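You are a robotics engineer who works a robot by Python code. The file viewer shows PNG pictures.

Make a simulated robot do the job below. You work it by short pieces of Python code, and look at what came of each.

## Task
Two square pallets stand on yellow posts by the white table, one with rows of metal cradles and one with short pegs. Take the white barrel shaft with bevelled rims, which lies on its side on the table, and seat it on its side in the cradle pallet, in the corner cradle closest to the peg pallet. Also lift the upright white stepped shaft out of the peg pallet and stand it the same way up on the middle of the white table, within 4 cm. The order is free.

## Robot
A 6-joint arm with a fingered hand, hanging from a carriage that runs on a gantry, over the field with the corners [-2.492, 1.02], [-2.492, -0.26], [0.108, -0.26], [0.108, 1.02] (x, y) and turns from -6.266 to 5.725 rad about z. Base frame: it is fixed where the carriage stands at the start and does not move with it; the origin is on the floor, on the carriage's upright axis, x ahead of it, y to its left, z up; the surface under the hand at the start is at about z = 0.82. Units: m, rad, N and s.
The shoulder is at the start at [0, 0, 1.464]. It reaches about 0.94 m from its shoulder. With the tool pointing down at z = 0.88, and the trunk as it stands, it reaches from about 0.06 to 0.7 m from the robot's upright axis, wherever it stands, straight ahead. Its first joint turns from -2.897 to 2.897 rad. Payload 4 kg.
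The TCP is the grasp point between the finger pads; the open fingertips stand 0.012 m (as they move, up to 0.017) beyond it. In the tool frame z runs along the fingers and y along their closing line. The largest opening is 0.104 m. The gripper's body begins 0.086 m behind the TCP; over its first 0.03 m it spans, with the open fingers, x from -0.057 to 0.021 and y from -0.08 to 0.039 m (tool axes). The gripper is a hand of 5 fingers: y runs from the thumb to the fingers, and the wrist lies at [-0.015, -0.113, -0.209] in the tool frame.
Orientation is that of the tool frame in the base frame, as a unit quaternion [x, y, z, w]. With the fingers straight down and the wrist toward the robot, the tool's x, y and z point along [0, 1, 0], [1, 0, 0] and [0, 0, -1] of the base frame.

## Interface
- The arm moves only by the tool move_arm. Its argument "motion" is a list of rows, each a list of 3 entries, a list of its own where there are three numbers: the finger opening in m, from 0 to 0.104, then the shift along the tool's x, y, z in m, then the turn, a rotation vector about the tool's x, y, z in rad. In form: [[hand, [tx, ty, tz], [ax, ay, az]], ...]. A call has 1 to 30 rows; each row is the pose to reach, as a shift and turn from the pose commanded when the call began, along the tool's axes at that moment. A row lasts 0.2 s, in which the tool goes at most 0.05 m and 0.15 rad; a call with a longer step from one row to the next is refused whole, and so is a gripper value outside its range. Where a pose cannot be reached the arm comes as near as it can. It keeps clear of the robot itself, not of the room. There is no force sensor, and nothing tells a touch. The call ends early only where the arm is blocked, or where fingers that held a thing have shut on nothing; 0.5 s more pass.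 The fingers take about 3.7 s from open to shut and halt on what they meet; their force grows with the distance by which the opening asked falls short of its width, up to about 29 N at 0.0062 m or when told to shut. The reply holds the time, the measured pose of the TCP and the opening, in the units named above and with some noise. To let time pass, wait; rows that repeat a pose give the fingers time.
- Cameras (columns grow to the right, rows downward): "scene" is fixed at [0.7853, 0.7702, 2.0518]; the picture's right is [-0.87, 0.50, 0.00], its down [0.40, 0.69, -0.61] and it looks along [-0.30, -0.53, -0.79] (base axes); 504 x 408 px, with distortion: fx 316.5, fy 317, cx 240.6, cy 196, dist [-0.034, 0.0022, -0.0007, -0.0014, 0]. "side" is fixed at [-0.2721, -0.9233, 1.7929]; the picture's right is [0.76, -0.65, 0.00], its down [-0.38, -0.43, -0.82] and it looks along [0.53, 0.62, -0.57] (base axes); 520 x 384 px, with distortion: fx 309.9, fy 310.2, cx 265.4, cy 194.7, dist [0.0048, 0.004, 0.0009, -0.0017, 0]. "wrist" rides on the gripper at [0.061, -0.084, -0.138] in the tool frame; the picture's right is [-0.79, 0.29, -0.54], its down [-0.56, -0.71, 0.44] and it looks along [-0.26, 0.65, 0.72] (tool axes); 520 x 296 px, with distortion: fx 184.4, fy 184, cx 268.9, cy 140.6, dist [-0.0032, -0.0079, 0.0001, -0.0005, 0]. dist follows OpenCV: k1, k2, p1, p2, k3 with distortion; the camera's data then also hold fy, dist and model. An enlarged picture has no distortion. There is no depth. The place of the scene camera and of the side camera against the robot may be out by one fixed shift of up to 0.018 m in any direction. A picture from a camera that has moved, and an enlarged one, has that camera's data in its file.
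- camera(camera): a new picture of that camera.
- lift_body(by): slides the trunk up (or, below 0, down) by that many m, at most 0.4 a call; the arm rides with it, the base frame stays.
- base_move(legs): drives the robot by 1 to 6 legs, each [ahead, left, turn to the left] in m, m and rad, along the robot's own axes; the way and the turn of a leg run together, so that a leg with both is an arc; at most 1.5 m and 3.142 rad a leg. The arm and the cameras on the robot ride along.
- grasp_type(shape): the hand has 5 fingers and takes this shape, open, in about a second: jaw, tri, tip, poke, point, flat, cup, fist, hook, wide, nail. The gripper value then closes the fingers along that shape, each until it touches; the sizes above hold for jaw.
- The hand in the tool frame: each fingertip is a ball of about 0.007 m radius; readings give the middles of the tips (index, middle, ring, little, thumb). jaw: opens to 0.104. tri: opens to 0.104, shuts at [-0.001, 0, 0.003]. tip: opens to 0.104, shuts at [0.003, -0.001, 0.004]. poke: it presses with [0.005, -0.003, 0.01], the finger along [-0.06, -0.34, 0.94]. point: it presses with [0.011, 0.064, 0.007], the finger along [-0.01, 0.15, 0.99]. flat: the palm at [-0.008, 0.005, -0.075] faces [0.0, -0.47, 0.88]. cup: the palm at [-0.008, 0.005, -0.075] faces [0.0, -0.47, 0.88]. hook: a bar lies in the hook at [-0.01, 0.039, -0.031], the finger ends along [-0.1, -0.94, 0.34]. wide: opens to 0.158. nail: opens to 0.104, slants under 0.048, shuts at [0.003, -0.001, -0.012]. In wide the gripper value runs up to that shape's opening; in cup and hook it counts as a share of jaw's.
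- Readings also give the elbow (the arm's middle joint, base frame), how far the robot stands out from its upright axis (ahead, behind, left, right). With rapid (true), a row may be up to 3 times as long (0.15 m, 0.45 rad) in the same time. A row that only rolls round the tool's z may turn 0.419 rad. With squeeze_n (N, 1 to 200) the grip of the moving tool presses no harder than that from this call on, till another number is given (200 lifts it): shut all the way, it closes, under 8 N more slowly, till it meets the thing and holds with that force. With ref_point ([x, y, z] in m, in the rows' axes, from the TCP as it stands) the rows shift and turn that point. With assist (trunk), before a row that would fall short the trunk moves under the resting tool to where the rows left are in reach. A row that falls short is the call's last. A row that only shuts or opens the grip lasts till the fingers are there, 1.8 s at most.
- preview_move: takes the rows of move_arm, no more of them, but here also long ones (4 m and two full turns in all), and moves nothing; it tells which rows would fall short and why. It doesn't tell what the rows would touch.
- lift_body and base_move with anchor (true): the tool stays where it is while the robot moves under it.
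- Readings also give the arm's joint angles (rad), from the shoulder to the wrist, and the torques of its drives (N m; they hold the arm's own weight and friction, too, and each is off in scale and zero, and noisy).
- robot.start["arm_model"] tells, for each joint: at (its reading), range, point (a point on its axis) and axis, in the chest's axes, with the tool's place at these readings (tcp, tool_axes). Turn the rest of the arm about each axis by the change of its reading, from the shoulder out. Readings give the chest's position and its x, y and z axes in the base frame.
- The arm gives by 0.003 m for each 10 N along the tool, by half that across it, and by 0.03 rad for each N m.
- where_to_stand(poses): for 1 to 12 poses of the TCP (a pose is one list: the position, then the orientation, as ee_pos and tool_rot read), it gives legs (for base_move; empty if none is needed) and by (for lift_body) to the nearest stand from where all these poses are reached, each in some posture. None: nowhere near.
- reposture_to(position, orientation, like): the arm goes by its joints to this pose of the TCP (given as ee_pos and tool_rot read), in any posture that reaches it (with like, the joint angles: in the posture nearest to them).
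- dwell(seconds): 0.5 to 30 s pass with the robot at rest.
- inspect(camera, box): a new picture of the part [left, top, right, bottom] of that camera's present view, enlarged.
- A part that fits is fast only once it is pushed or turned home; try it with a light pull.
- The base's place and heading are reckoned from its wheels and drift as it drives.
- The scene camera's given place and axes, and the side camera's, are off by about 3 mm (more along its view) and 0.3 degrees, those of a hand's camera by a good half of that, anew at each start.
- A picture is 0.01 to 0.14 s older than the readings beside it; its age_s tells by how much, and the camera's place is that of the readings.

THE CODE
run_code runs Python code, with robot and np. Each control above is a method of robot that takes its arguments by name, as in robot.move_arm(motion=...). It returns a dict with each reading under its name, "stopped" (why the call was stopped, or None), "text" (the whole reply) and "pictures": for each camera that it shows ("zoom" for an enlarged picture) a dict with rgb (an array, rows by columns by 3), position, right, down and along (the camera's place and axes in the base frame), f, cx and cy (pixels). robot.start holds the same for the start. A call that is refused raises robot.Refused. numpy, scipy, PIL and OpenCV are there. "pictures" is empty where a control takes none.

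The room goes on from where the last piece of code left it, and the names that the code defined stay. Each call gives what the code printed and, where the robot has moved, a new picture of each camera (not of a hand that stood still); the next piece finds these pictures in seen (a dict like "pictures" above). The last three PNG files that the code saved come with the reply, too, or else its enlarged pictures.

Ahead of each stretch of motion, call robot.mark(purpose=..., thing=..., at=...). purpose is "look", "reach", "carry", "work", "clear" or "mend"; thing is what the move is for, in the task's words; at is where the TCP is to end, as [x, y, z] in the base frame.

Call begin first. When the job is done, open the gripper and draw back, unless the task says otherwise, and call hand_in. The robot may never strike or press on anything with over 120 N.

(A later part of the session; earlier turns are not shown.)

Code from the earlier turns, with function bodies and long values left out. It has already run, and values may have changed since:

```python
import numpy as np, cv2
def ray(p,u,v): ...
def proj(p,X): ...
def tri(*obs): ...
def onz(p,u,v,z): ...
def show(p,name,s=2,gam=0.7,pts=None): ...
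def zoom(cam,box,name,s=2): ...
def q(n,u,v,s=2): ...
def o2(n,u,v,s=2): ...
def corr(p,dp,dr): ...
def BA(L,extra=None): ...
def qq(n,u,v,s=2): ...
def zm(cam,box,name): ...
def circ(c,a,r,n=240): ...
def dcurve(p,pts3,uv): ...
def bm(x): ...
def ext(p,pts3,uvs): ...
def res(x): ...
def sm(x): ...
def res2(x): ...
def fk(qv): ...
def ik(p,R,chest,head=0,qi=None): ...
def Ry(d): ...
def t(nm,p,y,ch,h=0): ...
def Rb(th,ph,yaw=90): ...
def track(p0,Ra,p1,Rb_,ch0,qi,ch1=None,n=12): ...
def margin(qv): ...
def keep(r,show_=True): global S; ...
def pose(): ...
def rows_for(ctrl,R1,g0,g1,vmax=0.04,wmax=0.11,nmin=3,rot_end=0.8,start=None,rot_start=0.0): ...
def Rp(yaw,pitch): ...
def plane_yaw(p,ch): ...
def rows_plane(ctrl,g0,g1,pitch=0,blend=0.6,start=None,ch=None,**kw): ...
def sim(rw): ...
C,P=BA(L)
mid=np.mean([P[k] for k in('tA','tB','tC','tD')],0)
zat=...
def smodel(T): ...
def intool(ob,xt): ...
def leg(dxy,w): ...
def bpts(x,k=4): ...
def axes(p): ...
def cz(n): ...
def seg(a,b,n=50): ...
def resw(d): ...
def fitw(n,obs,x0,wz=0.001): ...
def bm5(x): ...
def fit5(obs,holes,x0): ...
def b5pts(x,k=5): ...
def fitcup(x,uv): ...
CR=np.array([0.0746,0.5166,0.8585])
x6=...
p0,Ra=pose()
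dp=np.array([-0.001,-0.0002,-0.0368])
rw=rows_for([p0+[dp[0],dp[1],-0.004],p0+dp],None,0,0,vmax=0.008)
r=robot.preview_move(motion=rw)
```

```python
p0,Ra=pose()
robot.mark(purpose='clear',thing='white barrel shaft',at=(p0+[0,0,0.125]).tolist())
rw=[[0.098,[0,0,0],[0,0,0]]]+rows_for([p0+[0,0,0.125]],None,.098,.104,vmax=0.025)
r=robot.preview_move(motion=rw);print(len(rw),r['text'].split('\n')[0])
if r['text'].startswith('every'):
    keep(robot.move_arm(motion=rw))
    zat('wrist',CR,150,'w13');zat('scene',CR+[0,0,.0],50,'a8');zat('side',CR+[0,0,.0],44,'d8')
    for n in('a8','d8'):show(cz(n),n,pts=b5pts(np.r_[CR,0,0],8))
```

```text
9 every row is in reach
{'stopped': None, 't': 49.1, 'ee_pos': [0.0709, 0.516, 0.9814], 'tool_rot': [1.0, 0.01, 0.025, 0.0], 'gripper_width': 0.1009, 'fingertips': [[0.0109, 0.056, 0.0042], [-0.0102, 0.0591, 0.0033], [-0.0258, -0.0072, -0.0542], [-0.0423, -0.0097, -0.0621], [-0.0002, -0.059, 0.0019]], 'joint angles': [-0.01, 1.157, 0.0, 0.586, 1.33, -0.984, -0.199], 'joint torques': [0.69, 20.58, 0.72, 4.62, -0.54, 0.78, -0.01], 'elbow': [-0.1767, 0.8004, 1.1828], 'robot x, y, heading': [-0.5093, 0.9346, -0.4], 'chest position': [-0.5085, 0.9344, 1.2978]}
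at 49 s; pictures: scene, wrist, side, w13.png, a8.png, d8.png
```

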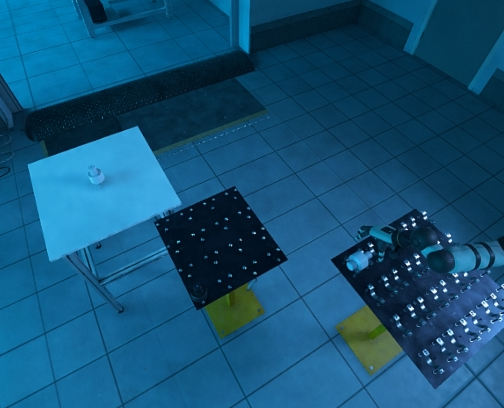

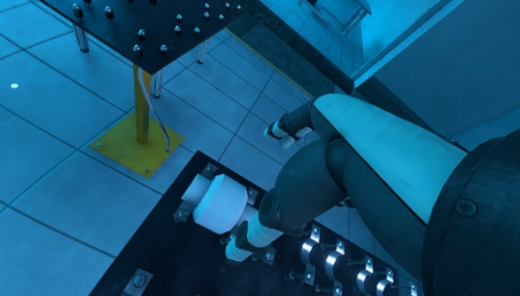

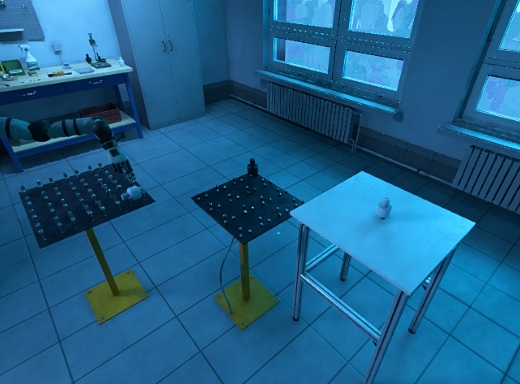

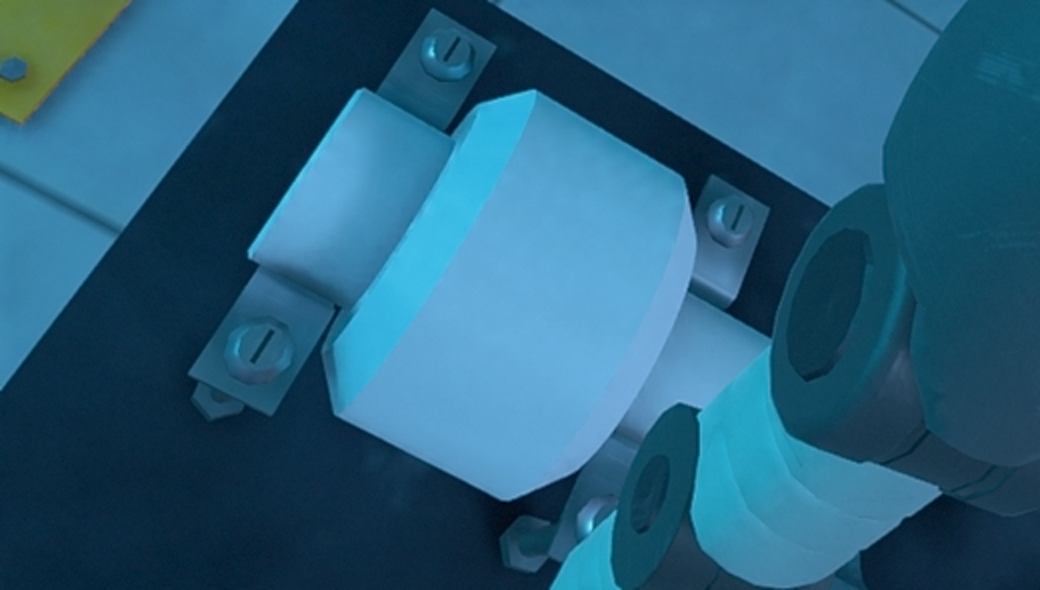

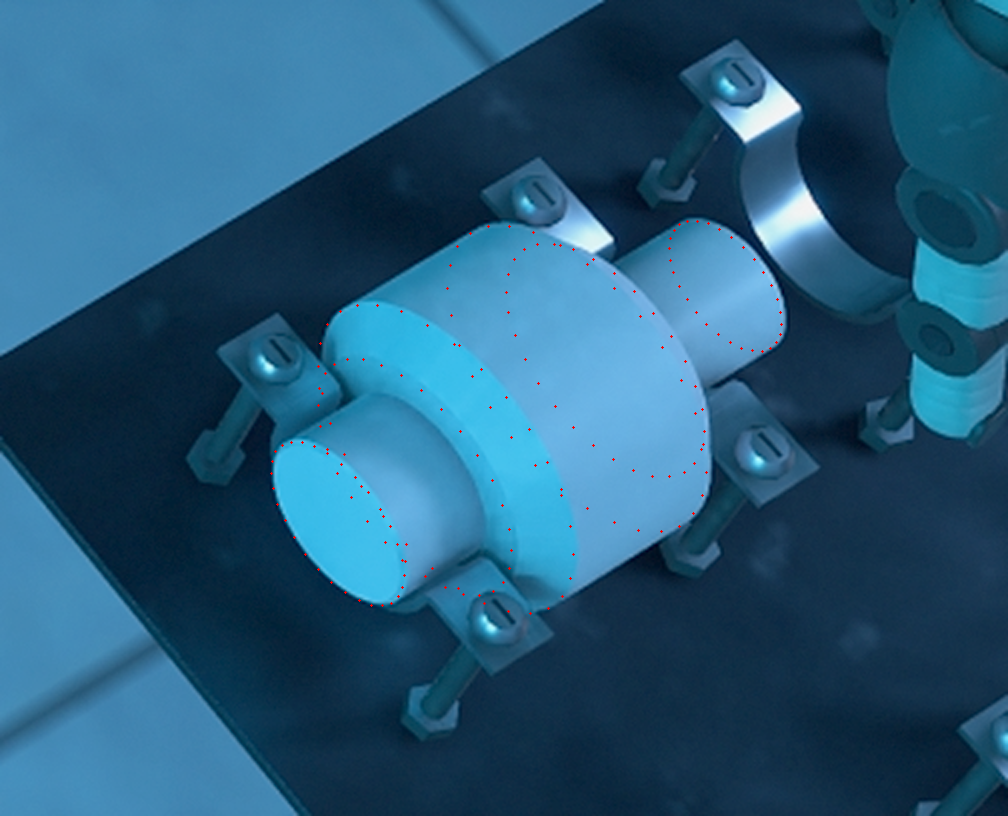

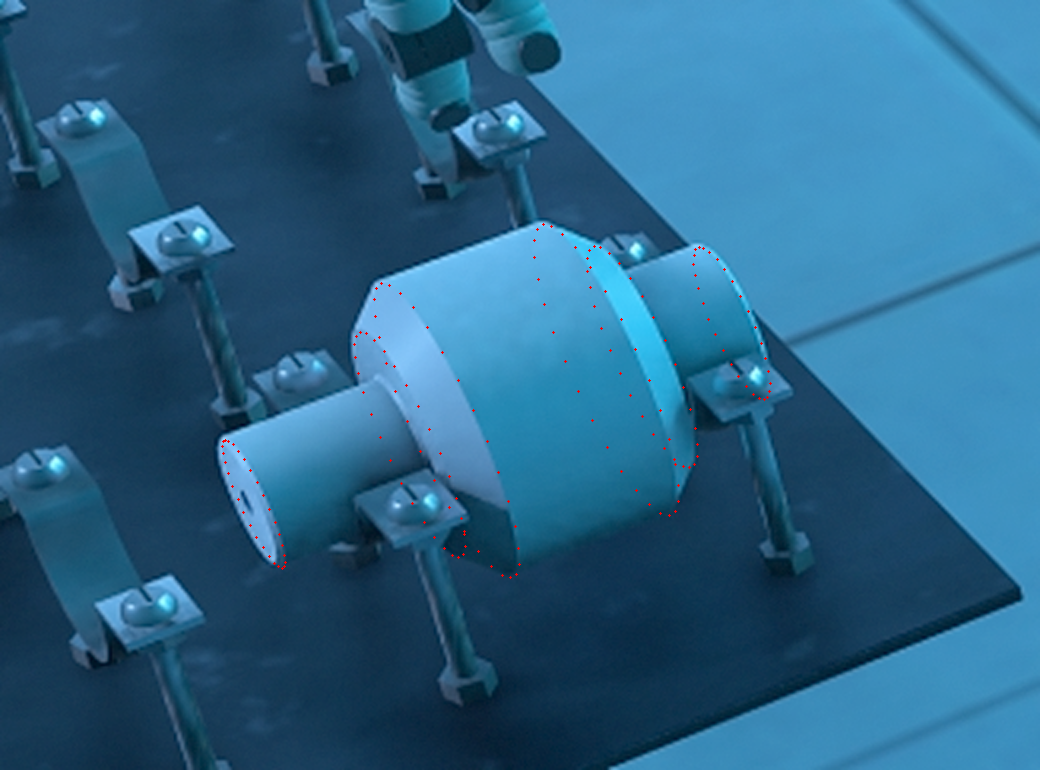

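```python
T3=np.array([0.8797,-0.4313,0.9653]);print('from middle',np.linalg.norm((T3-mid)[:2]))
zat('side',mid+[0,0,0.05],50,'x1');zat('scene',mid+[0,0,0.05],50,'x2');zat('scene',P['btop']-[0,0,.04],60,'x3')
for n in('x1','x2'):show(cz(n),n,pts=np.vstack([smodel(T3),T3]))
show(cz('x3'),'x3',pts=np.vstack([smodel(P['btop']),P['btop']]))
```

```text
from middle 0.003918194849486185
at 49 s; pictures: x1.png, x2.png, x3.png
```

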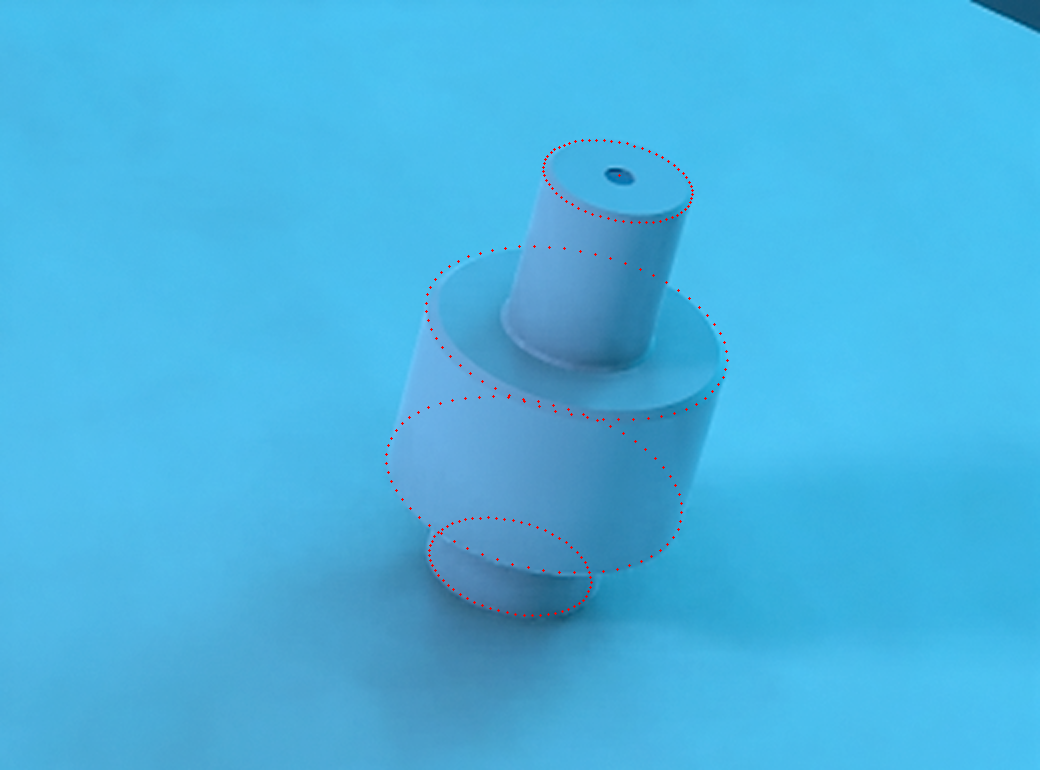

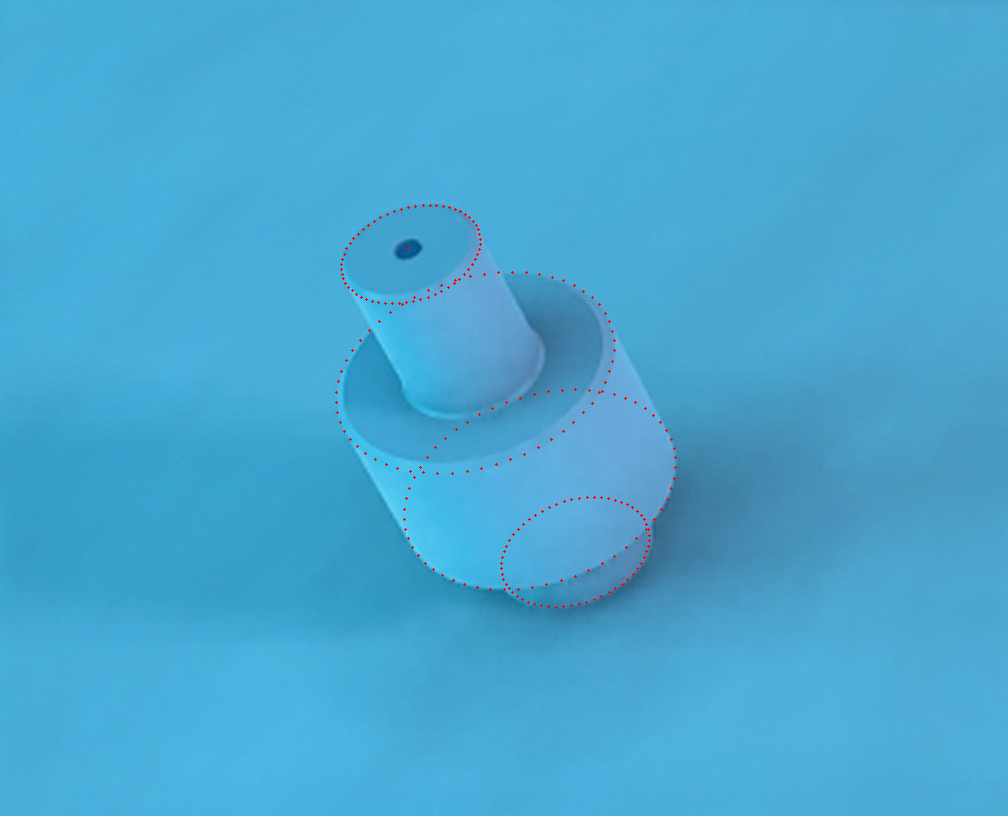

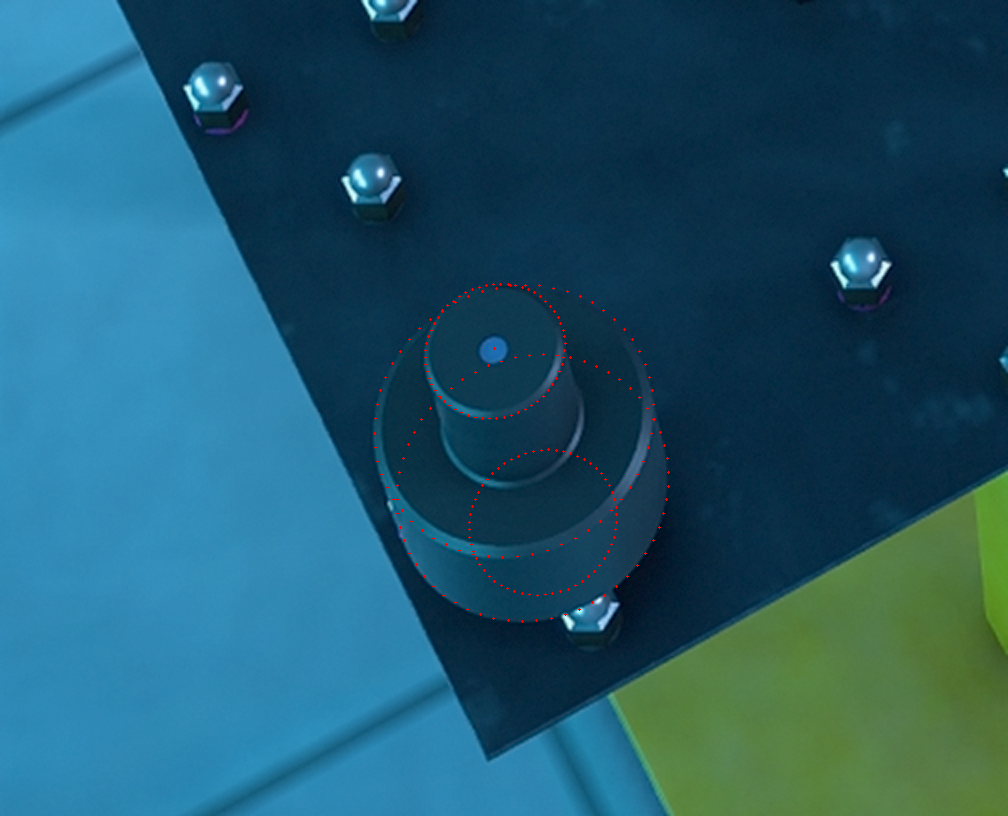

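Request:
hand_in()

```text
Handed in.
```

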